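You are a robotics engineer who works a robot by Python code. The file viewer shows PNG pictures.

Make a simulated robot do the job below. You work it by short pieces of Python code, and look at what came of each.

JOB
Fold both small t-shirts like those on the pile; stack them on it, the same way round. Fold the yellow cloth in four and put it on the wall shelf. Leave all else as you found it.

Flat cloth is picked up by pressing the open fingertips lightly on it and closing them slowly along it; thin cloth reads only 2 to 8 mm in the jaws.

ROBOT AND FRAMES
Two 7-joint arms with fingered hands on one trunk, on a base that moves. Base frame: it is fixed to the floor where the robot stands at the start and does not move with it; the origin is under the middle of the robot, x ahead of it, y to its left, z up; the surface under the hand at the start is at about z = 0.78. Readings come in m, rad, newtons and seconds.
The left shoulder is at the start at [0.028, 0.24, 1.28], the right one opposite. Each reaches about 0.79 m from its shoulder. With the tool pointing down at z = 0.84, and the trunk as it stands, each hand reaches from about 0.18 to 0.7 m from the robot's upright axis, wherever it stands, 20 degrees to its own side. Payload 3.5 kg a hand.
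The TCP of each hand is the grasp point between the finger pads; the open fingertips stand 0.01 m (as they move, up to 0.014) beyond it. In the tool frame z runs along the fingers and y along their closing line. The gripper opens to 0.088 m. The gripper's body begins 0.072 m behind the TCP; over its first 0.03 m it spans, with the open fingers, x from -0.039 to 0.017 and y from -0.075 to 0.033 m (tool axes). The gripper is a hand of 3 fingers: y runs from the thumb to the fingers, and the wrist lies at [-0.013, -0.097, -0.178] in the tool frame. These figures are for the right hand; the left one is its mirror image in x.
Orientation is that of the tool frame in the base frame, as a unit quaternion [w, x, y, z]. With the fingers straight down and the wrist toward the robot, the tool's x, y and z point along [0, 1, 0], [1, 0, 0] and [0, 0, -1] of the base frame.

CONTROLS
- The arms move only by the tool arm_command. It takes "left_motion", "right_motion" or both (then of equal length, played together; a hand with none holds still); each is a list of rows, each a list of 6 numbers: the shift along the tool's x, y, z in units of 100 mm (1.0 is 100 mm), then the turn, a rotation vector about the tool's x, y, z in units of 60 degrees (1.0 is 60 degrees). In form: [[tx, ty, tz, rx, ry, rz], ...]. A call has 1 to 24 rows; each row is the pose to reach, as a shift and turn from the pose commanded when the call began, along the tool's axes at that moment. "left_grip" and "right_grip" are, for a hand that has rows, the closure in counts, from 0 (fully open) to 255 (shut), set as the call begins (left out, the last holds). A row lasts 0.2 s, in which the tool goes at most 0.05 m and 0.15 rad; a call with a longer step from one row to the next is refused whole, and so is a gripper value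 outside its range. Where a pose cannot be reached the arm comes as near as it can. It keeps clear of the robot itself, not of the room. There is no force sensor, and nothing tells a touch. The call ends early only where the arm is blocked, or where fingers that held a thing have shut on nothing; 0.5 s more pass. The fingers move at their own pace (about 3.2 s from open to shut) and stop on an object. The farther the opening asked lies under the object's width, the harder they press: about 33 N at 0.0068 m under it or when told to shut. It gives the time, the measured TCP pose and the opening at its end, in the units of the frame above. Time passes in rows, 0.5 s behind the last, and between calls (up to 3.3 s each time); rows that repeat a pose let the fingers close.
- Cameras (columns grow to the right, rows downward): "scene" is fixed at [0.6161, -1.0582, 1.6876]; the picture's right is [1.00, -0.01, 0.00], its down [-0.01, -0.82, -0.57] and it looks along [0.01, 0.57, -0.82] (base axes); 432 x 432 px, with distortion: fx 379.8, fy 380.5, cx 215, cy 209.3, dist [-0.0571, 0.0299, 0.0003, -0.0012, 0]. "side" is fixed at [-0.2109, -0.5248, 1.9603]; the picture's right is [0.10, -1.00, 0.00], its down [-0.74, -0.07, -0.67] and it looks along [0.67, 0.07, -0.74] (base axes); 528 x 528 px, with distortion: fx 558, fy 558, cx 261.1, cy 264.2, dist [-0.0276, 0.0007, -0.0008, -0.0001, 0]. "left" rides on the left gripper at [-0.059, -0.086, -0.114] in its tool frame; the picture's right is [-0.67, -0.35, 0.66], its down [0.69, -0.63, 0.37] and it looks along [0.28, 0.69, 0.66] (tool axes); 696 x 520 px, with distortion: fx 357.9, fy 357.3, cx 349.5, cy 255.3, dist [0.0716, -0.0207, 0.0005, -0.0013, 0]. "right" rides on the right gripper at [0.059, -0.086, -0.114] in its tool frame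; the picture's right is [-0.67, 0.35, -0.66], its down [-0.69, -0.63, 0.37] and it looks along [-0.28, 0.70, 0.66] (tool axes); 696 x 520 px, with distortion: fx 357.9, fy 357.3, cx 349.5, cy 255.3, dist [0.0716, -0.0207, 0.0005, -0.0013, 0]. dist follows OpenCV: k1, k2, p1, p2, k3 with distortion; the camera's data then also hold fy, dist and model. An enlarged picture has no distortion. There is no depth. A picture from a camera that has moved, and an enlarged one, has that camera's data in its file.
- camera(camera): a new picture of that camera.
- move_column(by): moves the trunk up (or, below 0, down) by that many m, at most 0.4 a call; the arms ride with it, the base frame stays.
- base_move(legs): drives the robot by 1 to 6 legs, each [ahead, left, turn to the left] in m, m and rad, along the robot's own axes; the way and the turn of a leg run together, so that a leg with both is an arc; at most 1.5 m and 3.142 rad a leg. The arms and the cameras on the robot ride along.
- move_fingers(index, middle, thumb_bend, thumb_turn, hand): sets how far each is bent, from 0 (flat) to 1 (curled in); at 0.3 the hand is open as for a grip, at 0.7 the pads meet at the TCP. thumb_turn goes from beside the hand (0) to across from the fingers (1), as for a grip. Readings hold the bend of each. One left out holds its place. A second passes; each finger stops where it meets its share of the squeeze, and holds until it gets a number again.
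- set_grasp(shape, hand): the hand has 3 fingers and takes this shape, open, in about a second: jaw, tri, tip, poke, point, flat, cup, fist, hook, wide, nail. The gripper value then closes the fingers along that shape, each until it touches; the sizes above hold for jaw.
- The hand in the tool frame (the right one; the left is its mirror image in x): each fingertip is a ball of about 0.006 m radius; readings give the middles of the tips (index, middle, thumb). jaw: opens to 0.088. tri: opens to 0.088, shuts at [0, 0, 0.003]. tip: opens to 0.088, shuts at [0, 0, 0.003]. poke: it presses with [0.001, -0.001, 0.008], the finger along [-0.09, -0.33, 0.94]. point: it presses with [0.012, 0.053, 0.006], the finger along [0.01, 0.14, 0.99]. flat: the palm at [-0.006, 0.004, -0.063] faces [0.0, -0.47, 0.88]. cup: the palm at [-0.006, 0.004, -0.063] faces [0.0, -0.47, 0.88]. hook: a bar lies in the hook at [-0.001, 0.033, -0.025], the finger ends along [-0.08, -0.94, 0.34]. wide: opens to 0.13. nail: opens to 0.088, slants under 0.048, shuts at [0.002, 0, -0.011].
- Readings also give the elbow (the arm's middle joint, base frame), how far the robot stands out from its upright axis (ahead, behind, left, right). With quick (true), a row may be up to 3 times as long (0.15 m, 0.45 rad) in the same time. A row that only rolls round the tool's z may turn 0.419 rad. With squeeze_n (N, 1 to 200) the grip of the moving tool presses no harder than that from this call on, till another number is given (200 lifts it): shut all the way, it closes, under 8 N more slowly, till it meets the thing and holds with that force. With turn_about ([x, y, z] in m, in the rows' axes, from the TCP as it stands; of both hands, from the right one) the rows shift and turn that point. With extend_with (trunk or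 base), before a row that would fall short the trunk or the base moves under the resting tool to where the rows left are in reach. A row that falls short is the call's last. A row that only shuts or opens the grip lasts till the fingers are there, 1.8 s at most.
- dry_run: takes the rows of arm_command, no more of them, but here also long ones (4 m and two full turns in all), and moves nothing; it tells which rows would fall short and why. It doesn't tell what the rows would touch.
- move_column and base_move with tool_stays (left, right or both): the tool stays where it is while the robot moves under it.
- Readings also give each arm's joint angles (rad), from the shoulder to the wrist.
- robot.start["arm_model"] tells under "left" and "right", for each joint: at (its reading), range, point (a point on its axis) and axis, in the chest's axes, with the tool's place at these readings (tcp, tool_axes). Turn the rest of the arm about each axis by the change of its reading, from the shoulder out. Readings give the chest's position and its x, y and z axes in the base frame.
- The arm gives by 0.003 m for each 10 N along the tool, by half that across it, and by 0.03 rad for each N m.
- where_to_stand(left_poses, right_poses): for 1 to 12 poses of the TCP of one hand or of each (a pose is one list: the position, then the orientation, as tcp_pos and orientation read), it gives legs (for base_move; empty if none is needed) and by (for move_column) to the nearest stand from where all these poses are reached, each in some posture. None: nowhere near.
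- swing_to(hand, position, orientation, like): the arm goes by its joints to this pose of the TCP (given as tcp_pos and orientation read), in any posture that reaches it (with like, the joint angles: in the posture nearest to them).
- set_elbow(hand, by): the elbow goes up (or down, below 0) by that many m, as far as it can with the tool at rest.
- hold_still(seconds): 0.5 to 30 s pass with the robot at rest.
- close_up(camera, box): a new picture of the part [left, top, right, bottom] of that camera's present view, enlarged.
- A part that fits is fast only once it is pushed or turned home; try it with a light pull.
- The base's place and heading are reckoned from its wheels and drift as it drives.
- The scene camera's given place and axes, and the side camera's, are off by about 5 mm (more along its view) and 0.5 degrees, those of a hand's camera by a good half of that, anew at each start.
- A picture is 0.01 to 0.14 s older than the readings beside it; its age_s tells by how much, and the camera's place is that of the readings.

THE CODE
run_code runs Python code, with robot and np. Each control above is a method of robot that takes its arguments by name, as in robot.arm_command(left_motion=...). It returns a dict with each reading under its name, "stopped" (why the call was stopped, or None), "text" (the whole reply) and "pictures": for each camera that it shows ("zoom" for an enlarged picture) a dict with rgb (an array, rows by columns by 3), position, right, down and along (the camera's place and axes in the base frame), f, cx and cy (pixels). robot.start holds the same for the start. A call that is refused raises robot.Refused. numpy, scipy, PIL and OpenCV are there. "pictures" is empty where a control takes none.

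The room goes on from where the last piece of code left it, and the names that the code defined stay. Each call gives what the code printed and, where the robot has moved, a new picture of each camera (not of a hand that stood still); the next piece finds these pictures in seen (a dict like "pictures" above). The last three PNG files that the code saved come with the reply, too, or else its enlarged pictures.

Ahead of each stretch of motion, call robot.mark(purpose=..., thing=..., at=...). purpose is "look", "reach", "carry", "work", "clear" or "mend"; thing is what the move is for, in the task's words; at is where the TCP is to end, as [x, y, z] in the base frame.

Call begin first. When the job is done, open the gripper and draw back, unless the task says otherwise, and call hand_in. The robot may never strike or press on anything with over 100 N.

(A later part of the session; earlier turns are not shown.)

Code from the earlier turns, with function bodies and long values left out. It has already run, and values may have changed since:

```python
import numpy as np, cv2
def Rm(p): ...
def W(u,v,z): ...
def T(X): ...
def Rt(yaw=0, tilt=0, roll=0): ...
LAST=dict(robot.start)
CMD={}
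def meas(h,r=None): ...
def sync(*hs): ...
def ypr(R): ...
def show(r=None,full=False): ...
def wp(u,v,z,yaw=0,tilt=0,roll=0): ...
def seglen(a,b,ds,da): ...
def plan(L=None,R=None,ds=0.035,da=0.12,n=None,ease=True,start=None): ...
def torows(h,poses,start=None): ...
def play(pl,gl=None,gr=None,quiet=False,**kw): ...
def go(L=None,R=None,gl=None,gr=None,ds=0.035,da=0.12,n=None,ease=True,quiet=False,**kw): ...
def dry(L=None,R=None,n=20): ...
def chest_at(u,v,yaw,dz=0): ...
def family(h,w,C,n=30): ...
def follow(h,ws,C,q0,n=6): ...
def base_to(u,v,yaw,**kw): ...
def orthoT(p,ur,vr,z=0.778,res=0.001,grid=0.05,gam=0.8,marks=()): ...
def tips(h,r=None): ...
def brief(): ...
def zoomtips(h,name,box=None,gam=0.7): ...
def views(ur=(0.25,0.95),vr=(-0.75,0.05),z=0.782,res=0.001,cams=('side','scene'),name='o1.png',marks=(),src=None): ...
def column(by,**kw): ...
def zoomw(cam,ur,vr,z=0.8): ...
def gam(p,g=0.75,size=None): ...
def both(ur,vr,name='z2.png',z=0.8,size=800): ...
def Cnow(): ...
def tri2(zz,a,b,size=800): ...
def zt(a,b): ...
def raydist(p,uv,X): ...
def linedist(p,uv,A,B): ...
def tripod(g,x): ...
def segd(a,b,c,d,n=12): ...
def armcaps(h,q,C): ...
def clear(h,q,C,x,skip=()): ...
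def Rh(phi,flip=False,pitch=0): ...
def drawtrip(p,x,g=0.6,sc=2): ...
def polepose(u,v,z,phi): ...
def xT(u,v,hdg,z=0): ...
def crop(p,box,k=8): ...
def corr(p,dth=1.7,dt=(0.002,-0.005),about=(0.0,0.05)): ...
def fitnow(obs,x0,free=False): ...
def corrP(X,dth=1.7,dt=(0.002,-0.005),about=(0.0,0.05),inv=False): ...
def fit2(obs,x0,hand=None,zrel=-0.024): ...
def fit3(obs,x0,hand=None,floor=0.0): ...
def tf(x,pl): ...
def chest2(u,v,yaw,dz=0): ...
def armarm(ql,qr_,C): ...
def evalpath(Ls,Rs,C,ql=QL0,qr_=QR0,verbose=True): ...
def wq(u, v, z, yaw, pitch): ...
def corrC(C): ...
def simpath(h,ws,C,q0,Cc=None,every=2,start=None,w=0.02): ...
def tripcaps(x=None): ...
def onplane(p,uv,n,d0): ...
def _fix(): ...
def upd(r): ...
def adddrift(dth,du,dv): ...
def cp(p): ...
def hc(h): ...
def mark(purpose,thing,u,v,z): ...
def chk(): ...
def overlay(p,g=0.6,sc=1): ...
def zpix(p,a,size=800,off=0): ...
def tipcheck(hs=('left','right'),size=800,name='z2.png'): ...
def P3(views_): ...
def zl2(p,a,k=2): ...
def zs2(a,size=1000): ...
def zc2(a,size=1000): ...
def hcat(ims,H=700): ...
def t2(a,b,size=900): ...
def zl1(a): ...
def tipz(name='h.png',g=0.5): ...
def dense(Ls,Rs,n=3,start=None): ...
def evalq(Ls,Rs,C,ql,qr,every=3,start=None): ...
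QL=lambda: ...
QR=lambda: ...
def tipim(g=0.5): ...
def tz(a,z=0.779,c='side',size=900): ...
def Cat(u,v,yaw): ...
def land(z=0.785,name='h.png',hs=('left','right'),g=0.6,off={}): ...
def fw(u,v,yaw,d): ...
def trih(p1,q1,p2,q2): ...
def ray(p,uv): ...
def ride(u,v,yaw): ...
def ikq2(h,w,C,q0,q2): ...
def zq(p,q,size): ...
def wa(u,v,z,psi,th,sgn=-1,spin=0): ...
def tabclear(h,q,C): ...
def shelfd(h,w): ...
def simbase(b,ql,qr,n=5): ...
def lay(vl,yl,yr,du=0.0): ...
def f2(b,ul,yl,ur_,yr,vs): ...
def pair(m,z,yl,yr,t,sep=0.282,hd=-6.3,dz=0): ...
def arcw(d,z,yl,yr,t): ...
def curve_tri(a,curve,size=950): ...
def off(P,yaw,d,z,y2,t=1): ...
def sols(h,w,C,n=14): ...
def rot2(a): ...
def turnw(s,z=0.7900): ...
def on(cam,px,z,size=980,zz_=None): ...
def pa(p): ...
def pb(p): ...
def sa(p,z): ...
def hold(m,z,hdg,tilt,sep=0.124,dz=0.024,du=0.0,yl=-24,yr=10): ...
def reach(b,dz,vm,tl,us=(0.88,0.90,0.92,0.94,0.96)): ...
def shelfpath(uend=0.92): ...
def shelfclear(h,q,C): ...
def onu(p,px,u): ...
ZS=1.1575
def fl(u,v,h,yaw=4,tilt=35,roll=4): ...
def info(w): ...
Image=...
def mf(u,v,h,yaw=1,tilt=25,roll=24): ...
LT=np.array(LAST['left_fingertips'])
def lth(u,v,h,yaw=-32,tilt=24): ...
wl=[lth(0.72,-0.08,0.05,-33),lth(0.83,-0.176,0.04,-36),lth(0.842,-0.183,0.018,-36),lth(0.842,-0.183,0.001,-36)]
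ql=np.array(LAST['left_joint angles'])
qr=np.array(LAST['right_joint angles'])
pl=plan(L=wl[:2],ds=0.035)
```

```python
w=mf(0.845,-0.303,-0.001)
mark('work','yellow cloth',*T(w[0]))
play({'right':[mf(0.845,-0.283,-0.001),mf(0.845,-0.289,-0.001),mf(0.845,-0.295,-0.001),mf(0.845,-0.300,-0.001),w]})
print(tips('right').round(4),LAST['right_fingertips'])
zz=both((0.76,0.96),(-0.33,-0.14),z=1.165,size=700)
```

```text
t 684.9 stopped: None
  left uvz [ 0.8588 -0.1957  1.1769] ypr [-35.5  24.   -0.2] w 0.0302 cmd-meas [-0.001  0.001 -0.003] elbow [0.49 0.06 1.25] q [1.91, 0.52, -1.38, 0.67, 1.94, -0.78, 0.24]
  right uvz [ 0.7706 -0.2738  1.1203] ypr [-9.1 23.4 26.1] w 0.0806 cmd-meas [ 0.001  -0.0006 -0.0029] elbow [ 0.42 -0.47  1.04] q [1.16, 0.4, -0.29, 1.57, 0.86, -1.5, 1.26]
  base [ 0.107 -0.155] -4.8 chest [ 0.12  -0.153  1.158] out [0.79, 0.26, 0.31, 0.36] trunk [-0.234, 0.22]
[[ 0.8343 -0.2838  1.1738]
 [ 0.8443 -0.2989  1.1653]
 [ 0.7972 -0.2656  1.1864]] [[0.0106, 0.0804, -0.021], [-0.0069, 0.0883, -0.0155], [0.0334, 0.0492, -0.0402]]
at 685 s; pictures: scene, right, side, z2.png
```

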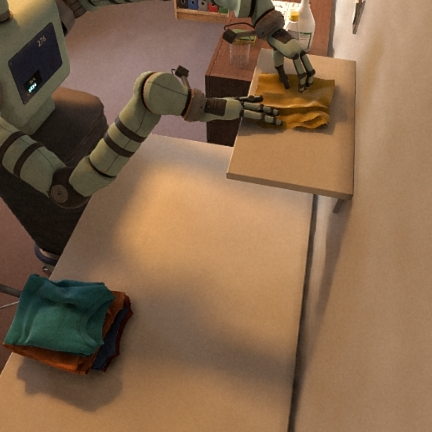

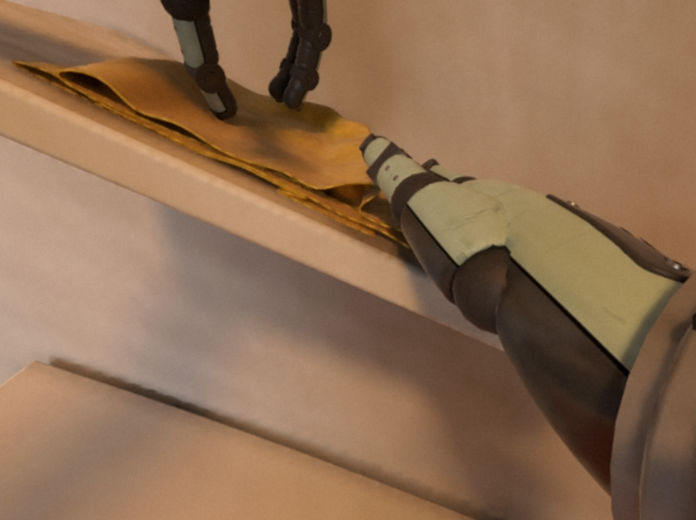

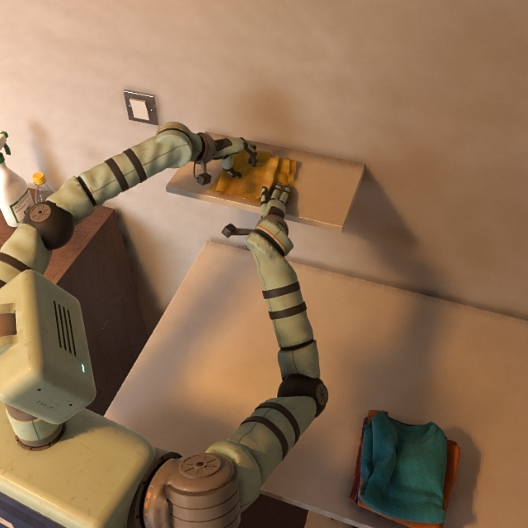

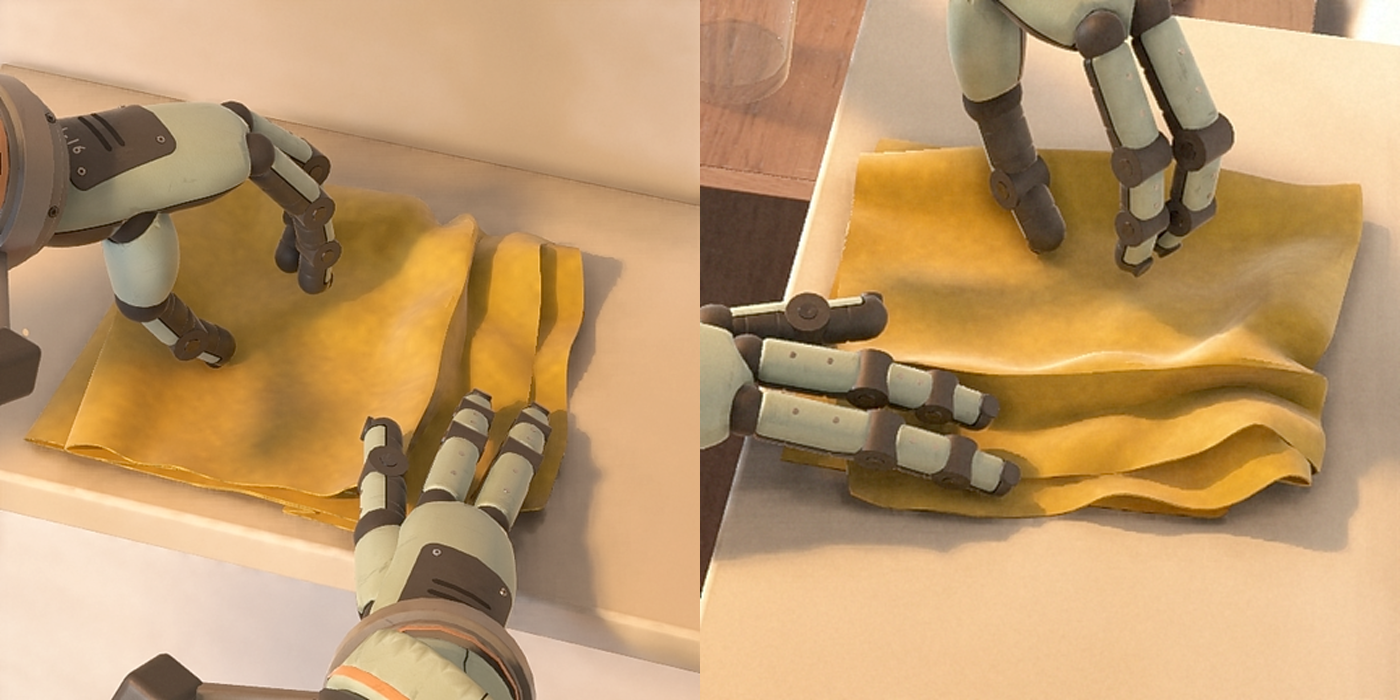

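```python
w=mf(0.845,-0.316,-0.001)
mark('work','yellow cloth',*T(w[0]))
play({'right':[mf(0.845,-0.308,-0.001),mf(0.845,-0.313,-0.001),w]})
print(tips('right').round(4),LAST['right_fingertips'])
zz=both((0.76,0.96),(-0.33,-0.14),z=1.165,size=700)
```

```text
t 686.1 stopped: None
  left uvz [ 0.8589 -0.1964  1.1773] ypr [-35.5  24.   -0.2] w 0.032 cmd-meas [-0.0011  0.0017 -0.0034] elbow [0.49 0.06 1.25] q [1.91, 0.52, -1.38, 0.68, 1.94, -0.78, 0.24]
  right uvz [ 0.771  -0.2869  1.1191] ypr [-9.3 23.2 26.1] w 0.0806 cmd-meas [ 0.0005 -0.0005 -0.0017] elbow [ 0.42 -0.47  1.04] q [1.15, 0.43, -0.27, 1.57, 0.88, -1.5, 1.24]
  base [ 0.107 -0.155] -4.8 chest [ 0.12  -0.154  1.158] out [0.79, 0.26, 0.31, 0.36] trunk [-0.234, 0.22]
[[ 0.8349 -0.297   1.1724]
 [ 0.8453 -0.3139  1.1635]
 [ 0.7979 -0.2788  1.1852]] [[0.0106, 0.0804, -0.021], [-0.0087, 0.0888, -0.0157], [0.0334, 0.0492, -0.0402]]
at 686 s; pictures: scene, right, side, z2.png
```

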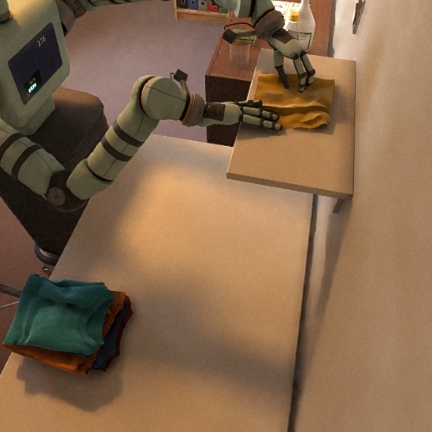

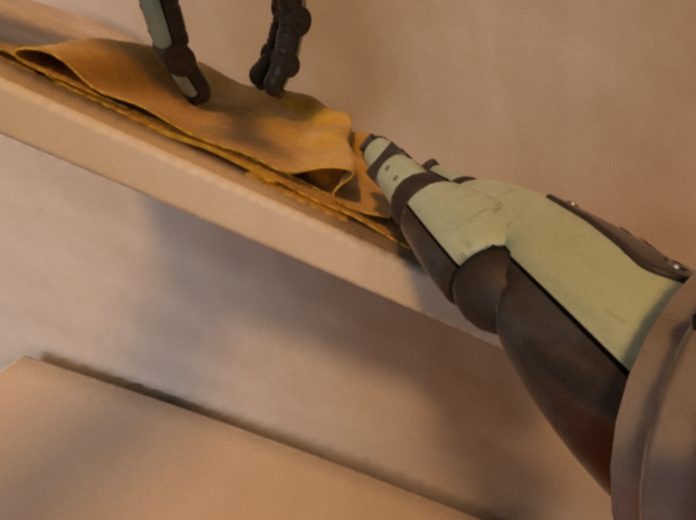

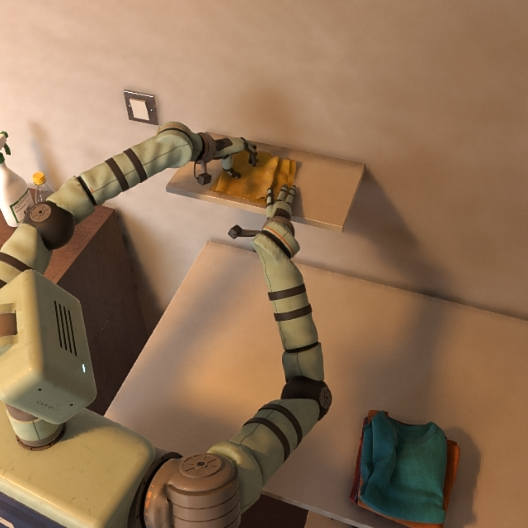

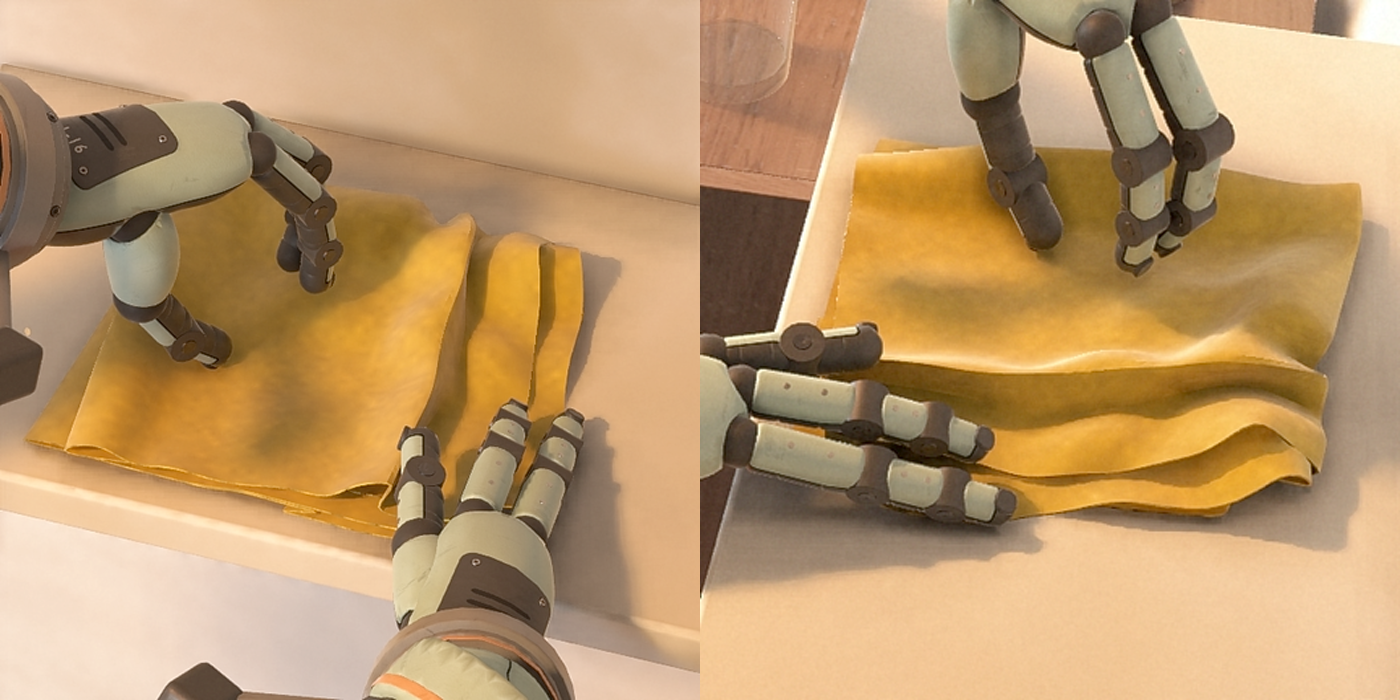

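```python
for nm,a,z in [('ridge',(437,370),1.178),('L4 edge',(530,390),1.166),('L4 edge',(537,330),1.168),('L3 edge',(567,395),1.164),('ridge front',(385,484),1.175)]:
    print(nm,on('side',a,z,700))
for nm,a,z in [('ridge',(1020,373),1.178),('L4 edge',(1040,476),1.166),('L3 edge',(1040,515),1.164)]:
    print(nm,on('scene',a,z,700))
```

```text
ridge [ 0.845  -0.2668  1.171 ]
L4 edge [ 0.8593 -0.2965  1.159 ]
L4 edge [ 0.8895 -0.2897  1.161 ]
L3 edge [ 0.8633 -0.3089  1.157 ]
ridge front [ 0.7857 -0.268   1.168 ]
ridge [ 0.8469 -0.2632  1.171 ]
L4 edge [ 0.8586 -0.2944  1.159 ]
L3 edge [ 0.8607 -0.3092  1.157 ]
at 686 s; pictures: none, as the robot has not moved
```

```python
mark('reach','yellow cloth',*T(mf(0.86,-0.284,0.022,2,25,10)[0]))
play({'right':[mf(0.846,-0.315,0.01),mf(0.85,-0.305,0.028,1,25,18),mf(0.855,-0.292,0.036,2,25,12),mf(0.856,-0.288,0.037,2,25,10)]},quiet=True)
r=upd(robot.move_fingers(middle=0.2,hand='right')); show()
print(tips('right').round(4),LAST['right_fingertips'],LAST['right_bend'])
zz=both((0.76,0.96),(-0.33,-0.14),z=1.165,size=700)
```

```text
t 689.6 stopped: None
  left uvz [ 0.8589 -0.1964  1.1778] ypr [-35.6  23.9  -0.1] w 0.0306 cmd-meas [-0.0011  0.0017 -0.0039] elbow [0.49 0.06 1.25] q [1.91, 0.53, -1.38, 0.68, 1.94, -0.78, 0.25]
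  right uvz [ 0.7828 -0.272   1.1497] ypr [-2.6 25.  11.4] w 0.0302 cmd-meas [-0.0003 -0.0005 -0.0001] elbow [ 0.44 -0.45  1.09] q [1.32, 0.4, -0.36, 1.45, 0.87, -1.61, 1.17]
  base [ 0.107 -0.155] -4.8 chest [ 0.12  -0.154  1.158] out [0.79, 0.26, 0.31, 0.34] trunk [-0.234, 0.22]
[[ 0.8464 -0.2687  1.2042]
 [ 0.8448 -0.2843  1.1762]
 [ 0.8068 -0.2478  1.2104]] [[0.0106, 0.0804, -0.021], [-0.0097, 0.0678, 0.0004], [0.0338, 0.0463, -0.0395]] [0.01, 0.17, 0.34, 0.05]
at 690 s; pictures: scene, right, side, z2.png
```

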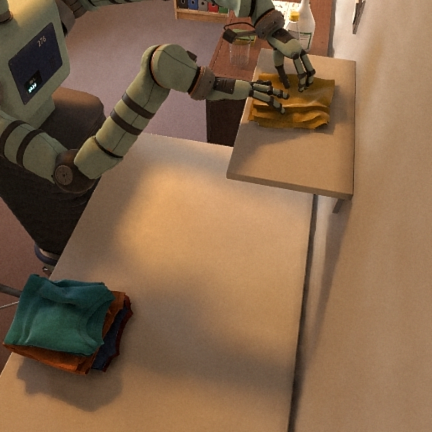

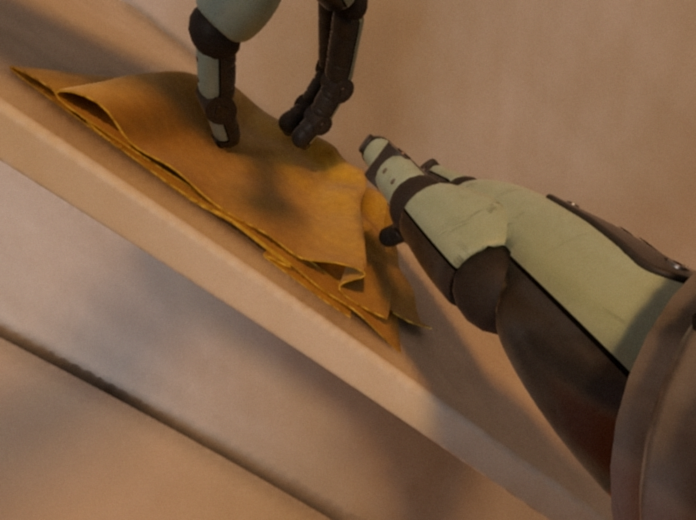

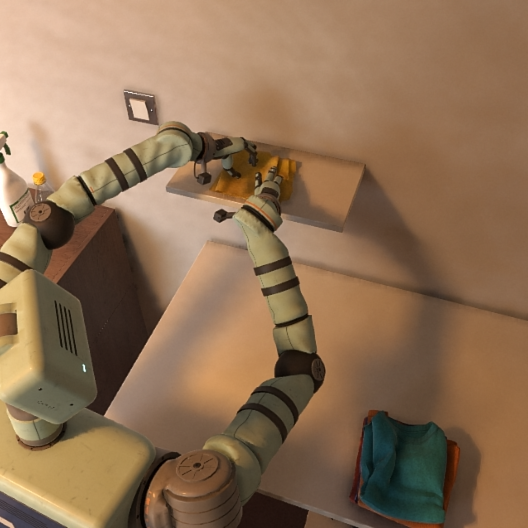

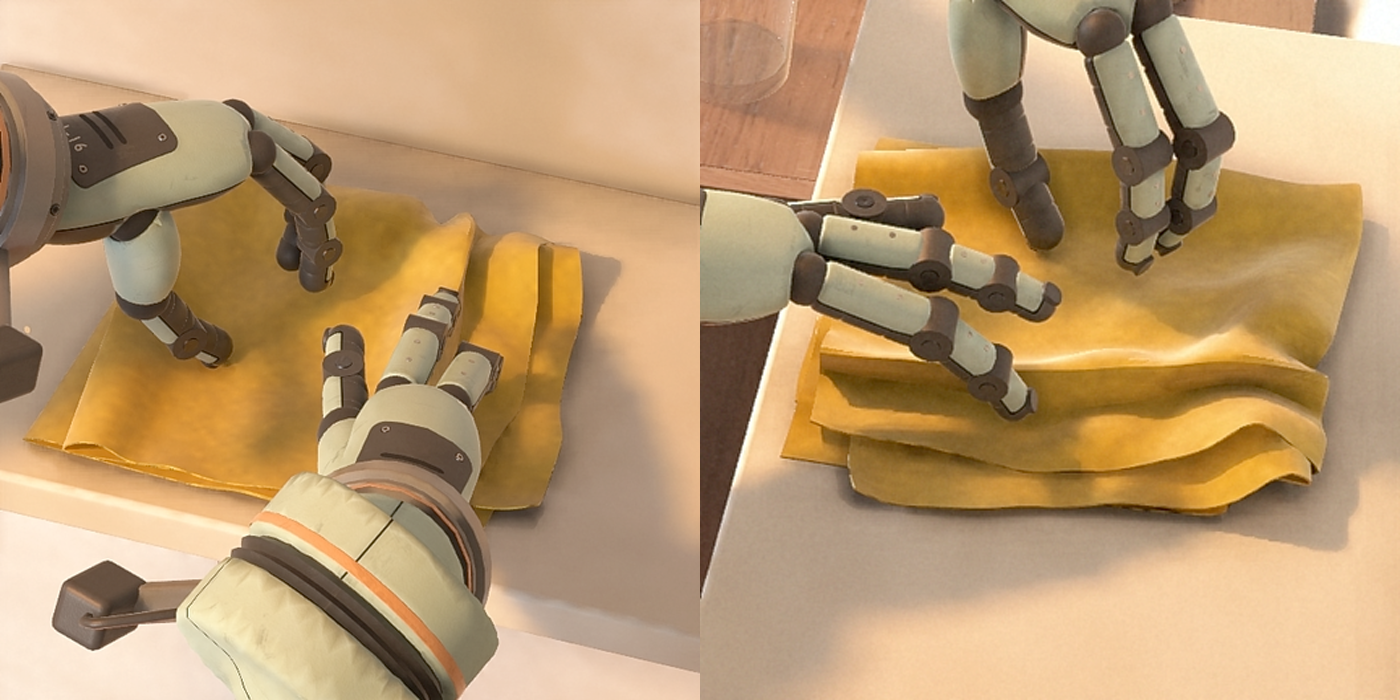

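```python
MT=np.array(LAST['right_fingertips'][1]); RR=CMD['right'][1].copy()
def mt(u,v,h): return (W(u,v,ZS+h+0.006)-RR@MT,RR)
rows=[mt(0.836,-0.282,0.008),mt(0.833,-0.281,0.002),mt(0.833,-0.281,-0.0015),mt(0.833,-0.285,-0.0015),mt(0.833,-0.291,-0.0015),mt(0.833,-0.297,-0.0015),mt(0.833,-0.303,-0.0015)]
mark('work','yellow cloth',*T(rows[-1][0]))
play({'right':rows})
print(tips('right').round(4),LAST['right_fingertips'],LAST['right_bend'])
zz=both((0.76,0.96),(-0.33,-0.14),z=1.165,size=700)
```

```text
t 691.4 stopped: None
  left uvz [ 0.8586 -0.1962  1.1777] ypr [-35.5  24.   -0.2] w 0.0302 cmd-meas [-0.0008  0.0015 -0.0038] elbow [0.49 0.06 1.25] q [1.91, 0.52, -1.38, 0.68, 1.94, -0.78, 0.24]
  right uvz [ 0.7706 -0.2886  1.1368] ypr [-2.4 25.1 11.3] w 0.0302 cmd-meas [ 0.0004 -0.0021 -0.001 ] elbow [ 0.43 -0.47  1.07] q [1.25, 0.45, -0.35, 1.54, 0.9, -1.62, 1.18]
  base [ 0.107 -0.155] -4.8 chest [ 0.12  -0.154  1.158] out [0.79, 0.26, 0.31, 0.36] trunk [-0.234, 0.22]
[[ 0.834  -0.285   1.1914]
 [ 0.8305 -0.2975  1.1651]
 [ 0.797  -0.2643  1.1983]] [[0.0106, 0.0804, -0.021], [-0.0062, 0.0666, -0.0013], [0.0337, 0.0491, -0.0391]] [0.01, 0.18, 0.34, 0.05]
at 691 s; pictures: scene, right, side, z2.png
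```

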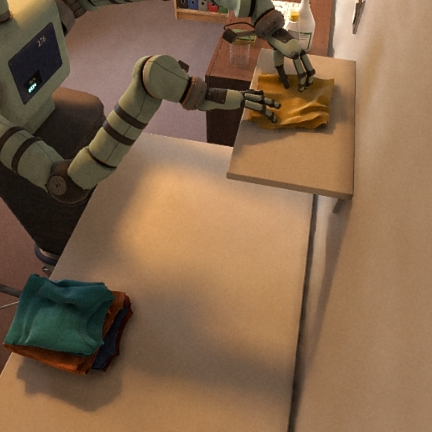

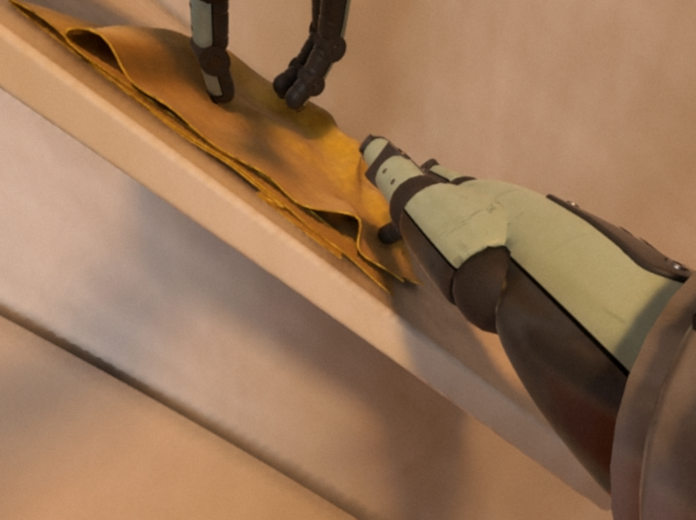

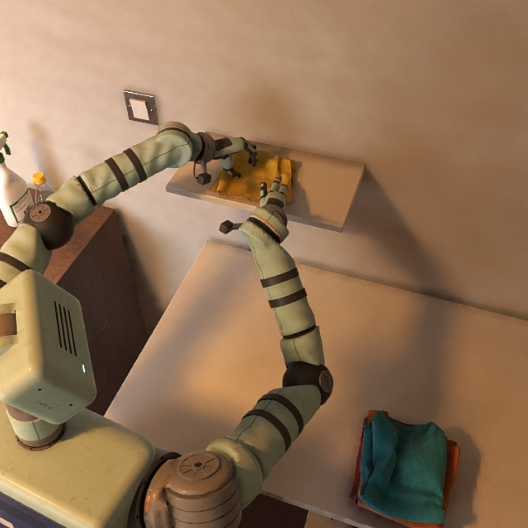

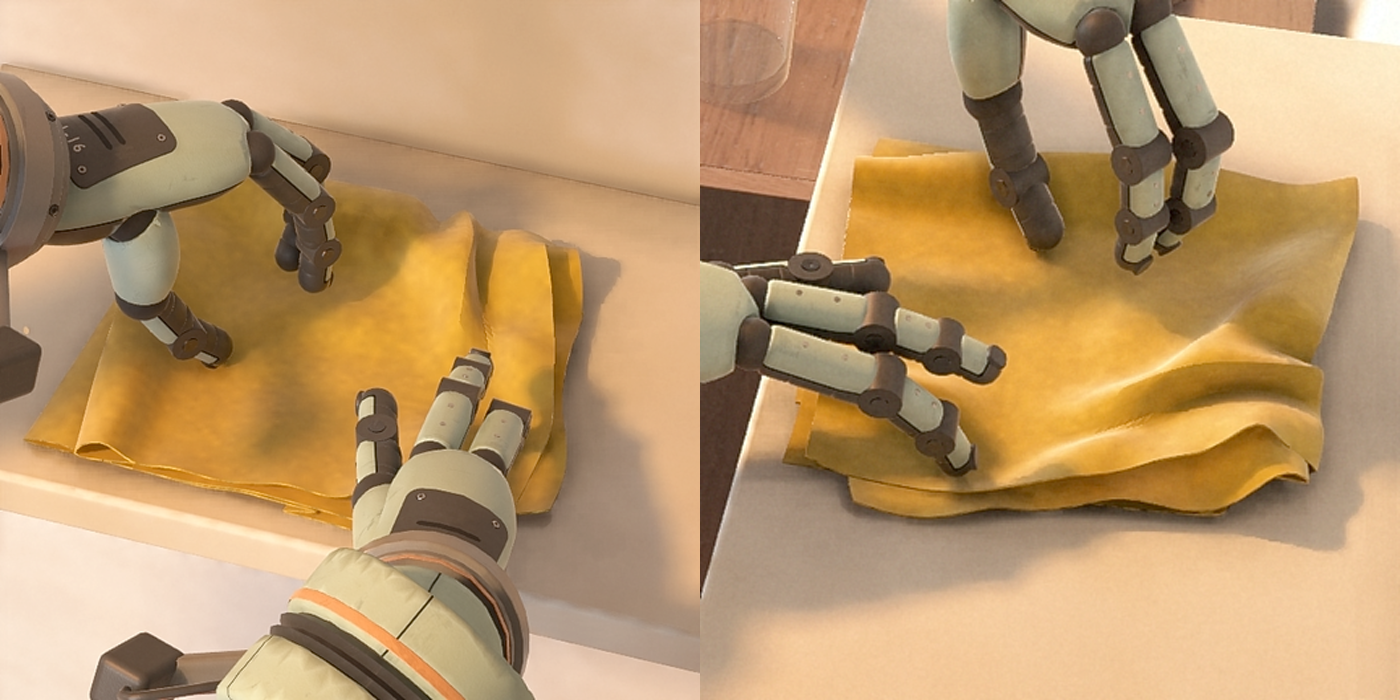

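```python
Rs=[mt(0.833,-0.300,0.02),mt(0.82,-0.305,0.05),wp(0.66,-0.33,1.19,0,24,3),wp(0.58,-0.33,1.18,0,22,0)]
Ls=[lth(0.842,-0.183,0.02,-36),lth(0.825,-0.17,0.055,-36),lth(0.69,-0.06,0.055,-33),wp(0.60,0.01,1.21,-30,24,0)]
t_=dry(L=Ls,R=Rs,n=16); print(t_[:200])
ql=np.array(LAST['left_joint angles']); qr=np.array(LAST['right_joint angles'])
_=evalq(Ls,Rs,Cnow(),ql,qr,every=3)
if t_.startswith('every'):
    mark('clear','yellow cloth',*T(Rs[-1][0]))
    play({'right':[mt(0.833,-0.301,0.005),Rs[0],mt(0.83,-0.302,0.038)],'left':[lth(0.842,-0.183,0.004,-36),Ls[0],lth(0.838,-0.18,0.04,-36)]},quiet=True)
    go(L=Ls[1:],R=Rs[1:],gl=0,ds=0.035)
    chk()
    zz=both((0.72,1.0),(-0.35,-0.08),z=1.165,size=700)
```

```text
every row is in reach
left fingertips at the last pose, as now bent (base frame): [[0.597, -0.151, 1.216], [0.607, -0.141, 1.216], [0.573, -0.121, 1.199]]
right fingertips at the last pose, as now ben
 L [ 0.82 -0.16  1.23] e0.000 [ 2.   0.8 -1.4  1.   1.9 -0.8  0.5] el [0.48 0.12 1.29] tab 0.14 | R [ 0.74 -0.3   1.19] e0.000 [ 1.3  0.5 -0.3  1.6  1.  -1.9  1.3] el [ 0.44 -0.48  1.1 ] trip 0.18 tab 0.16 | aa 0.082 fing/fing
 L [ 0.75 -0.1   1.23] e0.000 [ 2.   1.1 -1.5  1.5  1.7 -0.8  0.8] el [0.43 0.21 1.31] tab 0.18 | R [ 0.69 -0.32  1.19] e0.000 [ 1.3  0.6 -0.3  1.9  1.2 -2.1  1.4] el [ 0.43 -0.5   1.09] trip 0.18 tab 0.15 | aa 0.146 cam/cam
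 L [ 0.67 -0.05  1.22] e0.000 [ 2.1  1.4 -1.5  1.9  1.7 -0.9  1. ] el [0.38 0.28 1.31] tab 0.24 | R [ 0.64 -0.33  1.19] e0.000 [ 1.2  0.6 -0.3  2.1  1.4 -2.4  1.6] el [ 0.42 -0.52  1.09] trip 0.18 tab 0.15 | aa 0.199 cam/cam
 L [0.6  0.01 1.21] e0.000 [ 2.1  1.7 -1.5  2.2  1.7 -0.9  1. ] el [0.3  0.33 1.29] tab 0.31 | R [ 0.58 -0.33  1.18] e0.000 [ 1.3  0.8 -0.4  2.3  1.7 -2.5  2. ] el [ 0.4  -0.56  1.13] trip 0.18 tab 0.17 | aa 0.244 cam/cam
t 696.5 stopped: None
  left uvz [0.5997 0.01   1.2107] ypr [-29.8  24.   -0.1] w 0.081 cmd-meas [ 0.0003  0.     -0.0007] elbow [0.3  0.33 1.3 ] q [2.16, 1.72, -1.56, 2.23, 1.67, -0.89, 1.02]
  right uvz [ 0.5803 -0.3296  1.1795] ypr [-0.1 22.   0.6] w 0.0302 cmd-meas [-0.0003 -0.0004  0.0005] elbow [ 0.4  -0.57  1.14] q [1.31, 0.86, -0.42, 2.26, 1.71, -2.43, 1.96]
  base [ 0.107 -0.155] -4.8 chest [ 0.12  -0.153  1.157] out [0.56, 0.26, 0.57, 0.47] trunk [-0.234, 0.22]
trip R (np.float64(0.186), 'upper5') L (np.float64(0.582), 'upper5') tab 0.309 0.183 aa (np.float64(0.2439342369366367), 'cam/cam')
at 698 s; pictures: scene, right, left, side, z2.png
```

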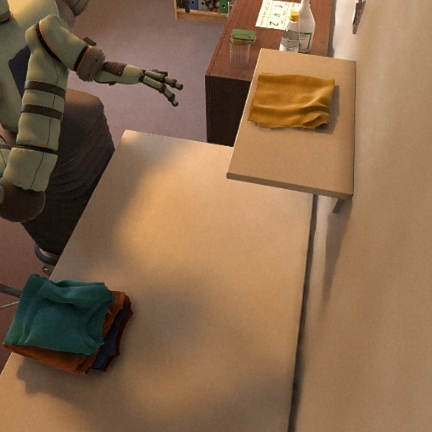

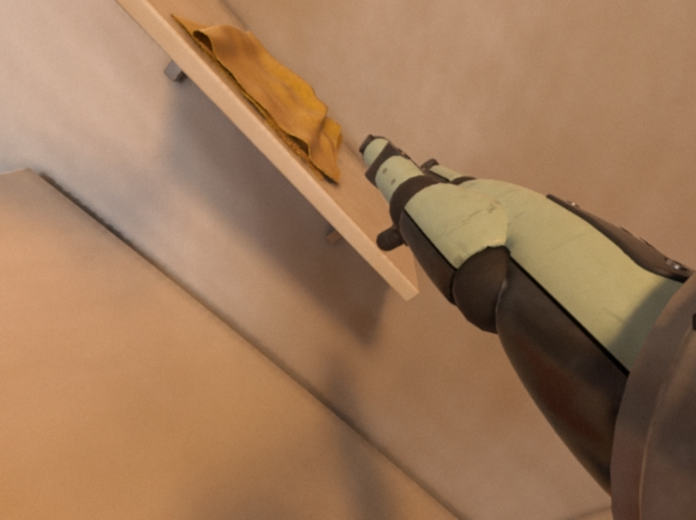

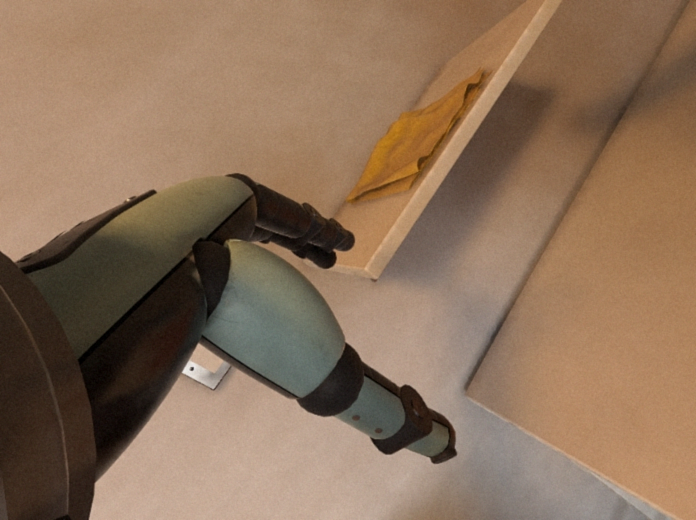

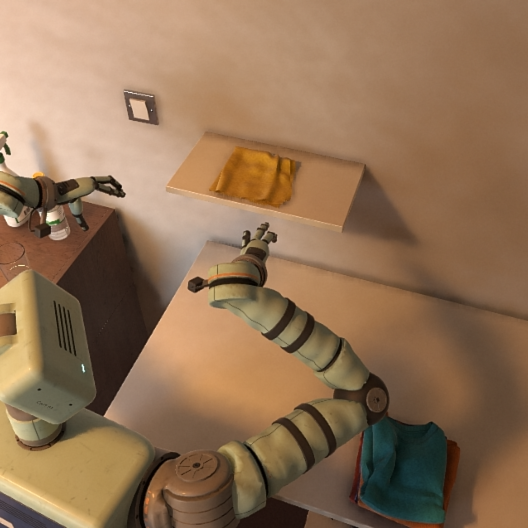

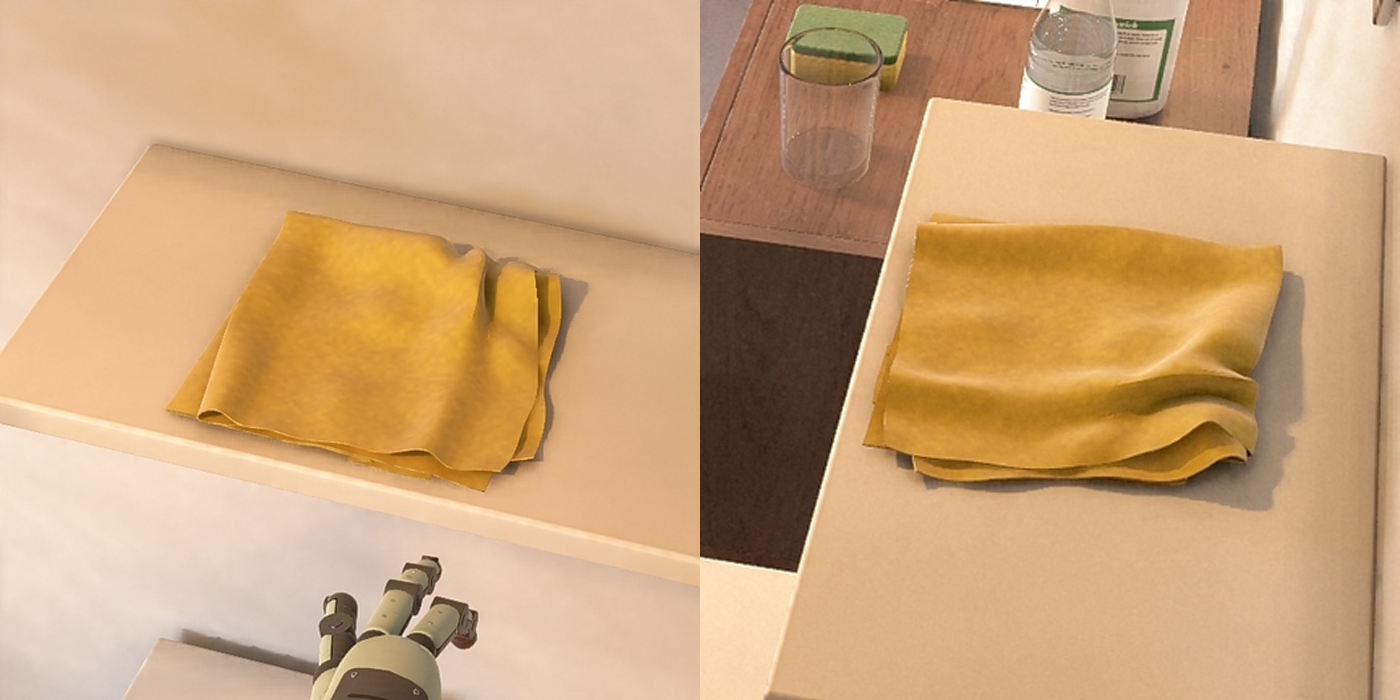

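```python
print('corners',t2((502,471),(885,449),700),t2((484,491),(863,444),700),t2((533,459),(914,470),700),t2((167,410),(932,215),700),t2((287,212),(1282,246),700))
mark('clear','yellow cloth',*T(CMD['right'][0]))
r=upd(robot.set_grasp(shape='jaw',hand='right')); show()
ims=[]
for c in ['scene','side']:
    a=robot.start['pictures'][c]['rgb']; b=robot.camera(camera=c)['pictures'][c]['rgb']
    im=np.hstack([a,b]); Image.fromarray(im).resize((1500,750),Image.LANCZOS).save(f'/tmp/cmp_{c}.png')
zz=both((0.30,0.62),(-0.84,-0.55),z=0.86,size=700)
```

```text
corners ([0.789, -0.306, 1.166], 0.0013) ([0.778, -0.3, 1.161], 0.0018) ([0.803, -0.317, 1.166], 0.002) ([0.783, -0.136, 1.161], 0.0015) ([0.946, -0.137, 1.169], 0.0028)
t 699.4 stopped: None
  left uvz [0.5995 0.0102 1.211 ] ypr [-29.8  24.1  -0.2] w 0.081 cmd-meas [ 0.0005 -0.0002 -0.001 ] elbow [0.3  0.33 1.3 ] q [2.16, 1.72, -1.56, 2.23, 1.67, -0.89, 1.02]
  right uvz [ 0.58   -0.3296  1.1797] ypr [-0.  22.   0.6] w 0.0821 cmd-meas [ 0.     -0.0004  0.0003] elbow [ 0.4  -0.57  1.14] q [1.31, 0.86, -0.42, 2.26, 1.71, -2.43, 1.96]
  base [ 0.107 -0.155] -4.8 chest [ 0.12  -0.153  1.157] out [0.54, 0.26, 0.57, 0.47] trunk [-0.234, 0.22]
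at 703 s; pictures: scene, right, side, cmp_scene.png, cmp_side.png, z2.png
```

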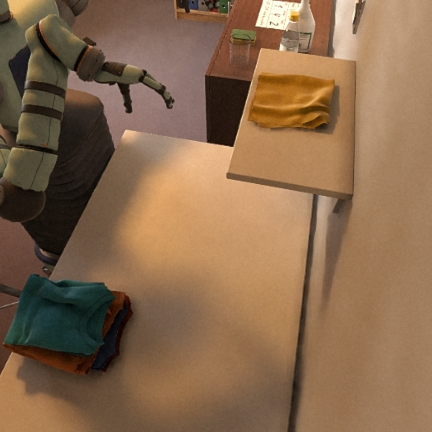

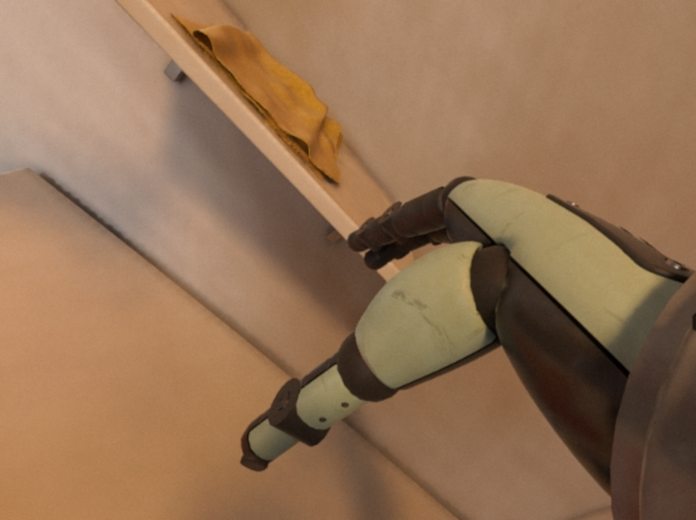

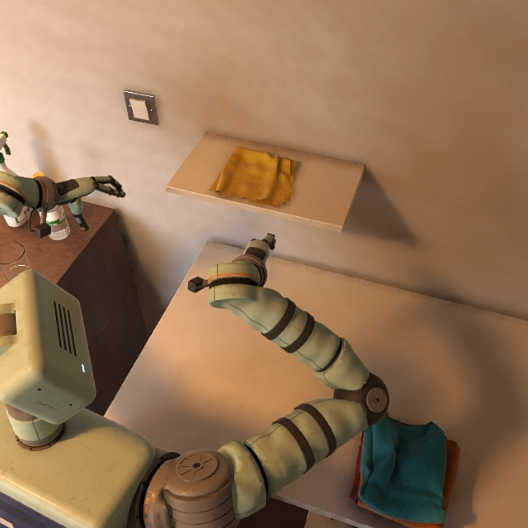

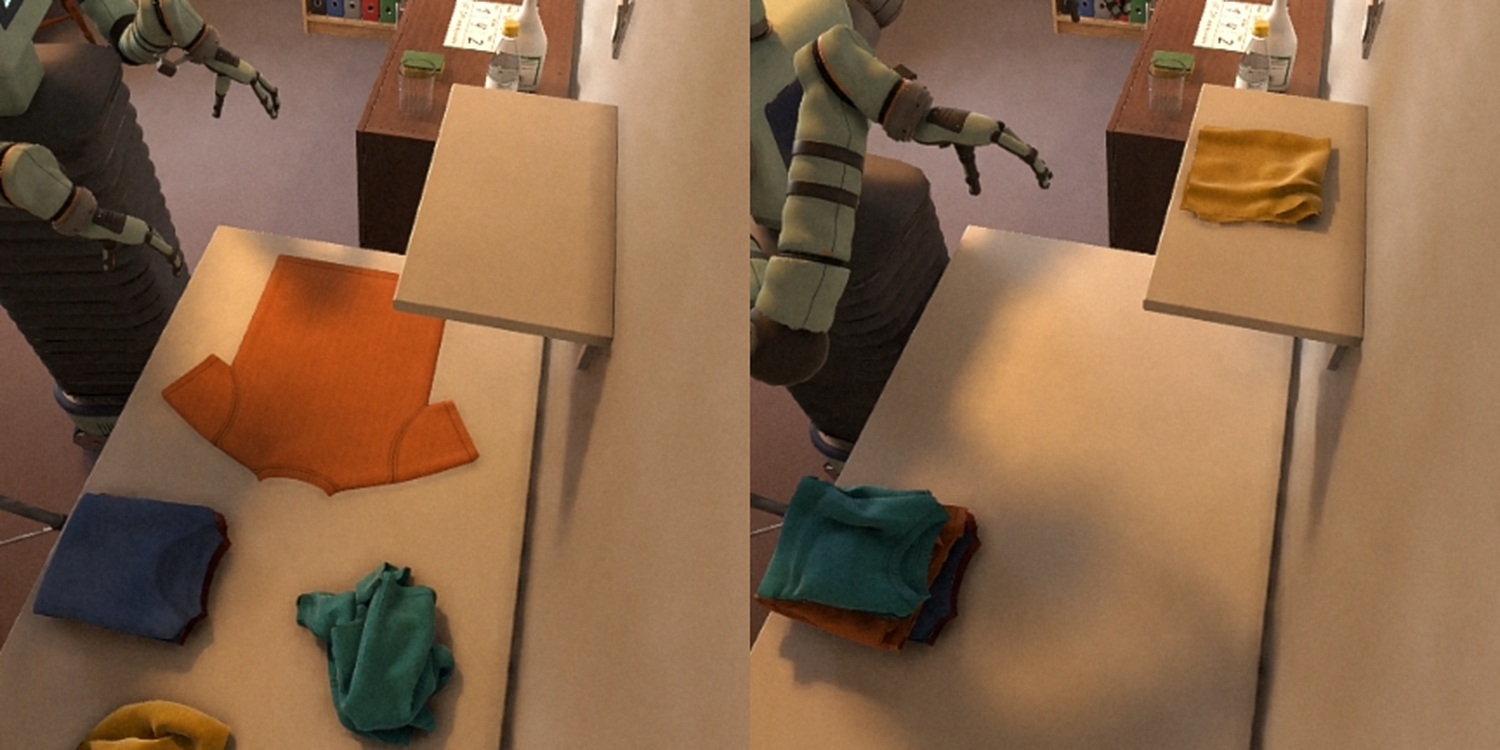

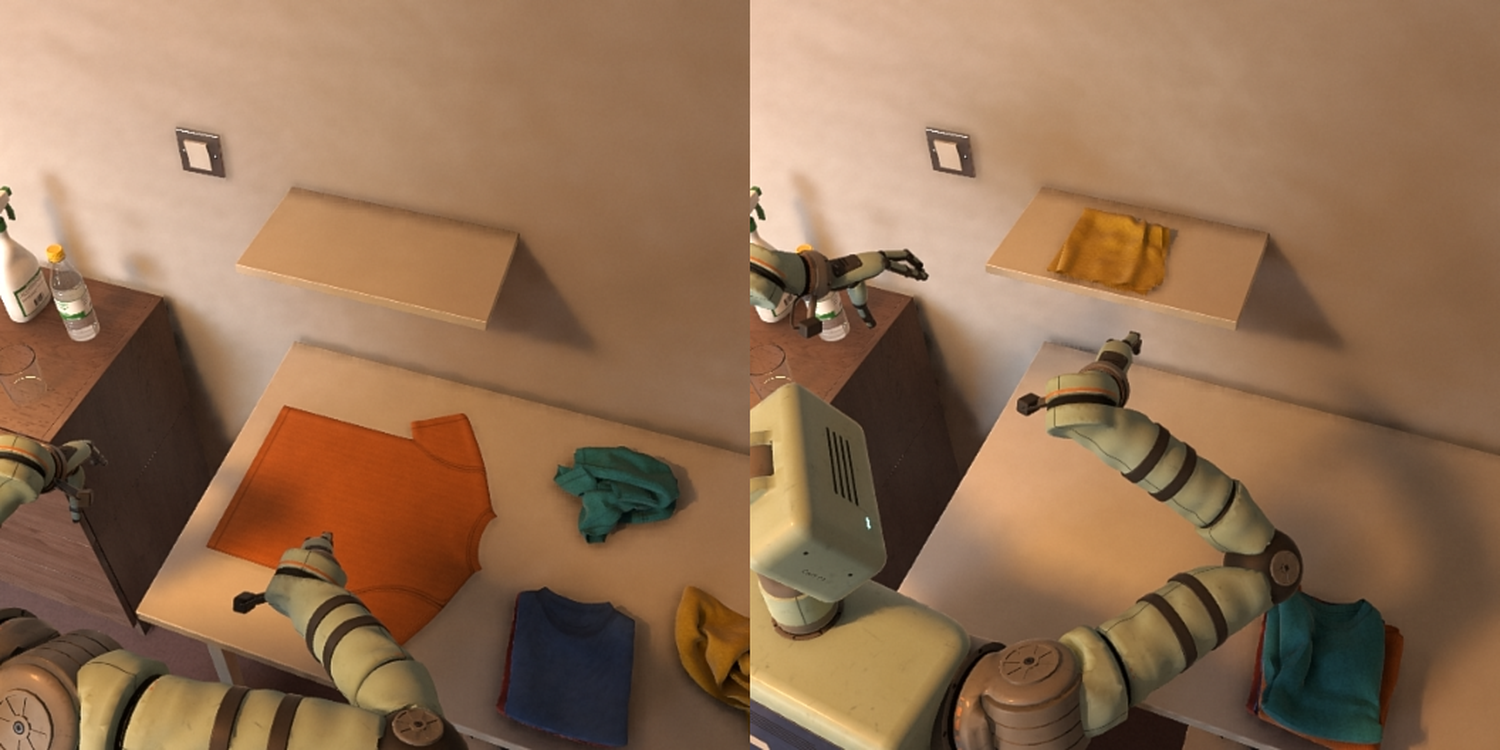

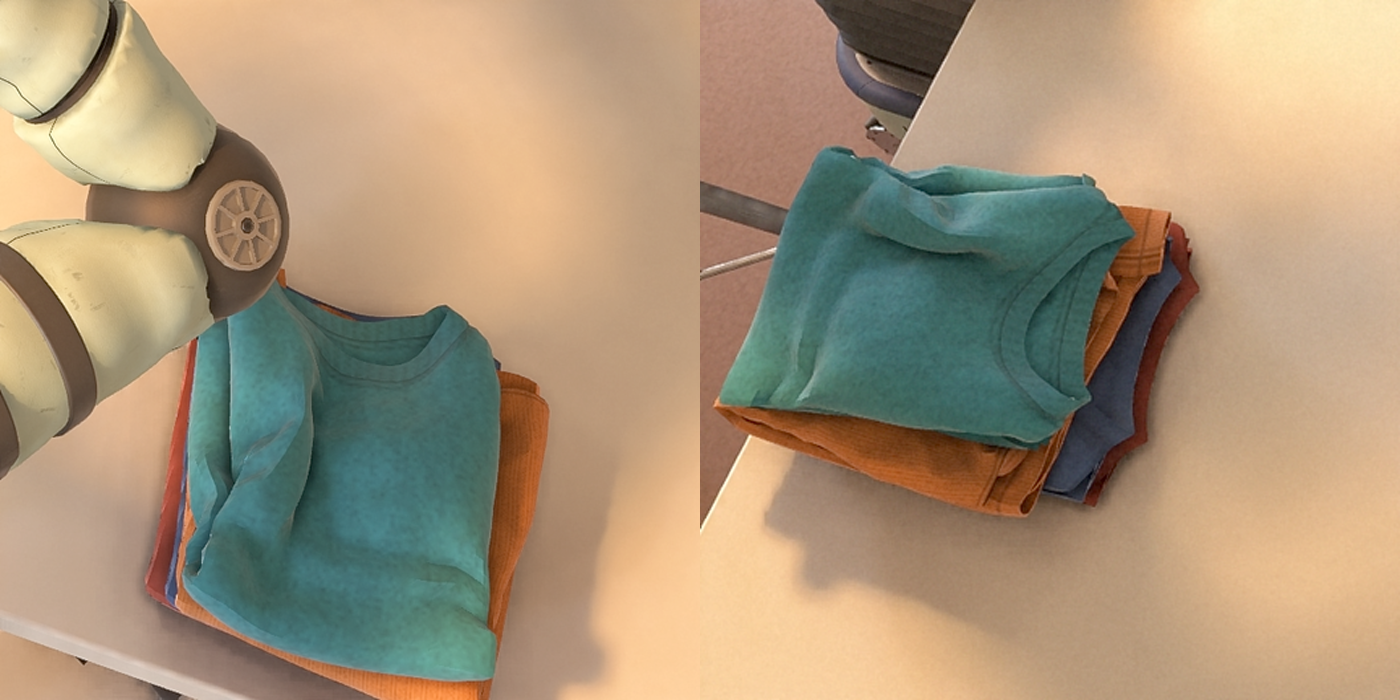

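Request:
hand_in()

```text
Handed in.
```

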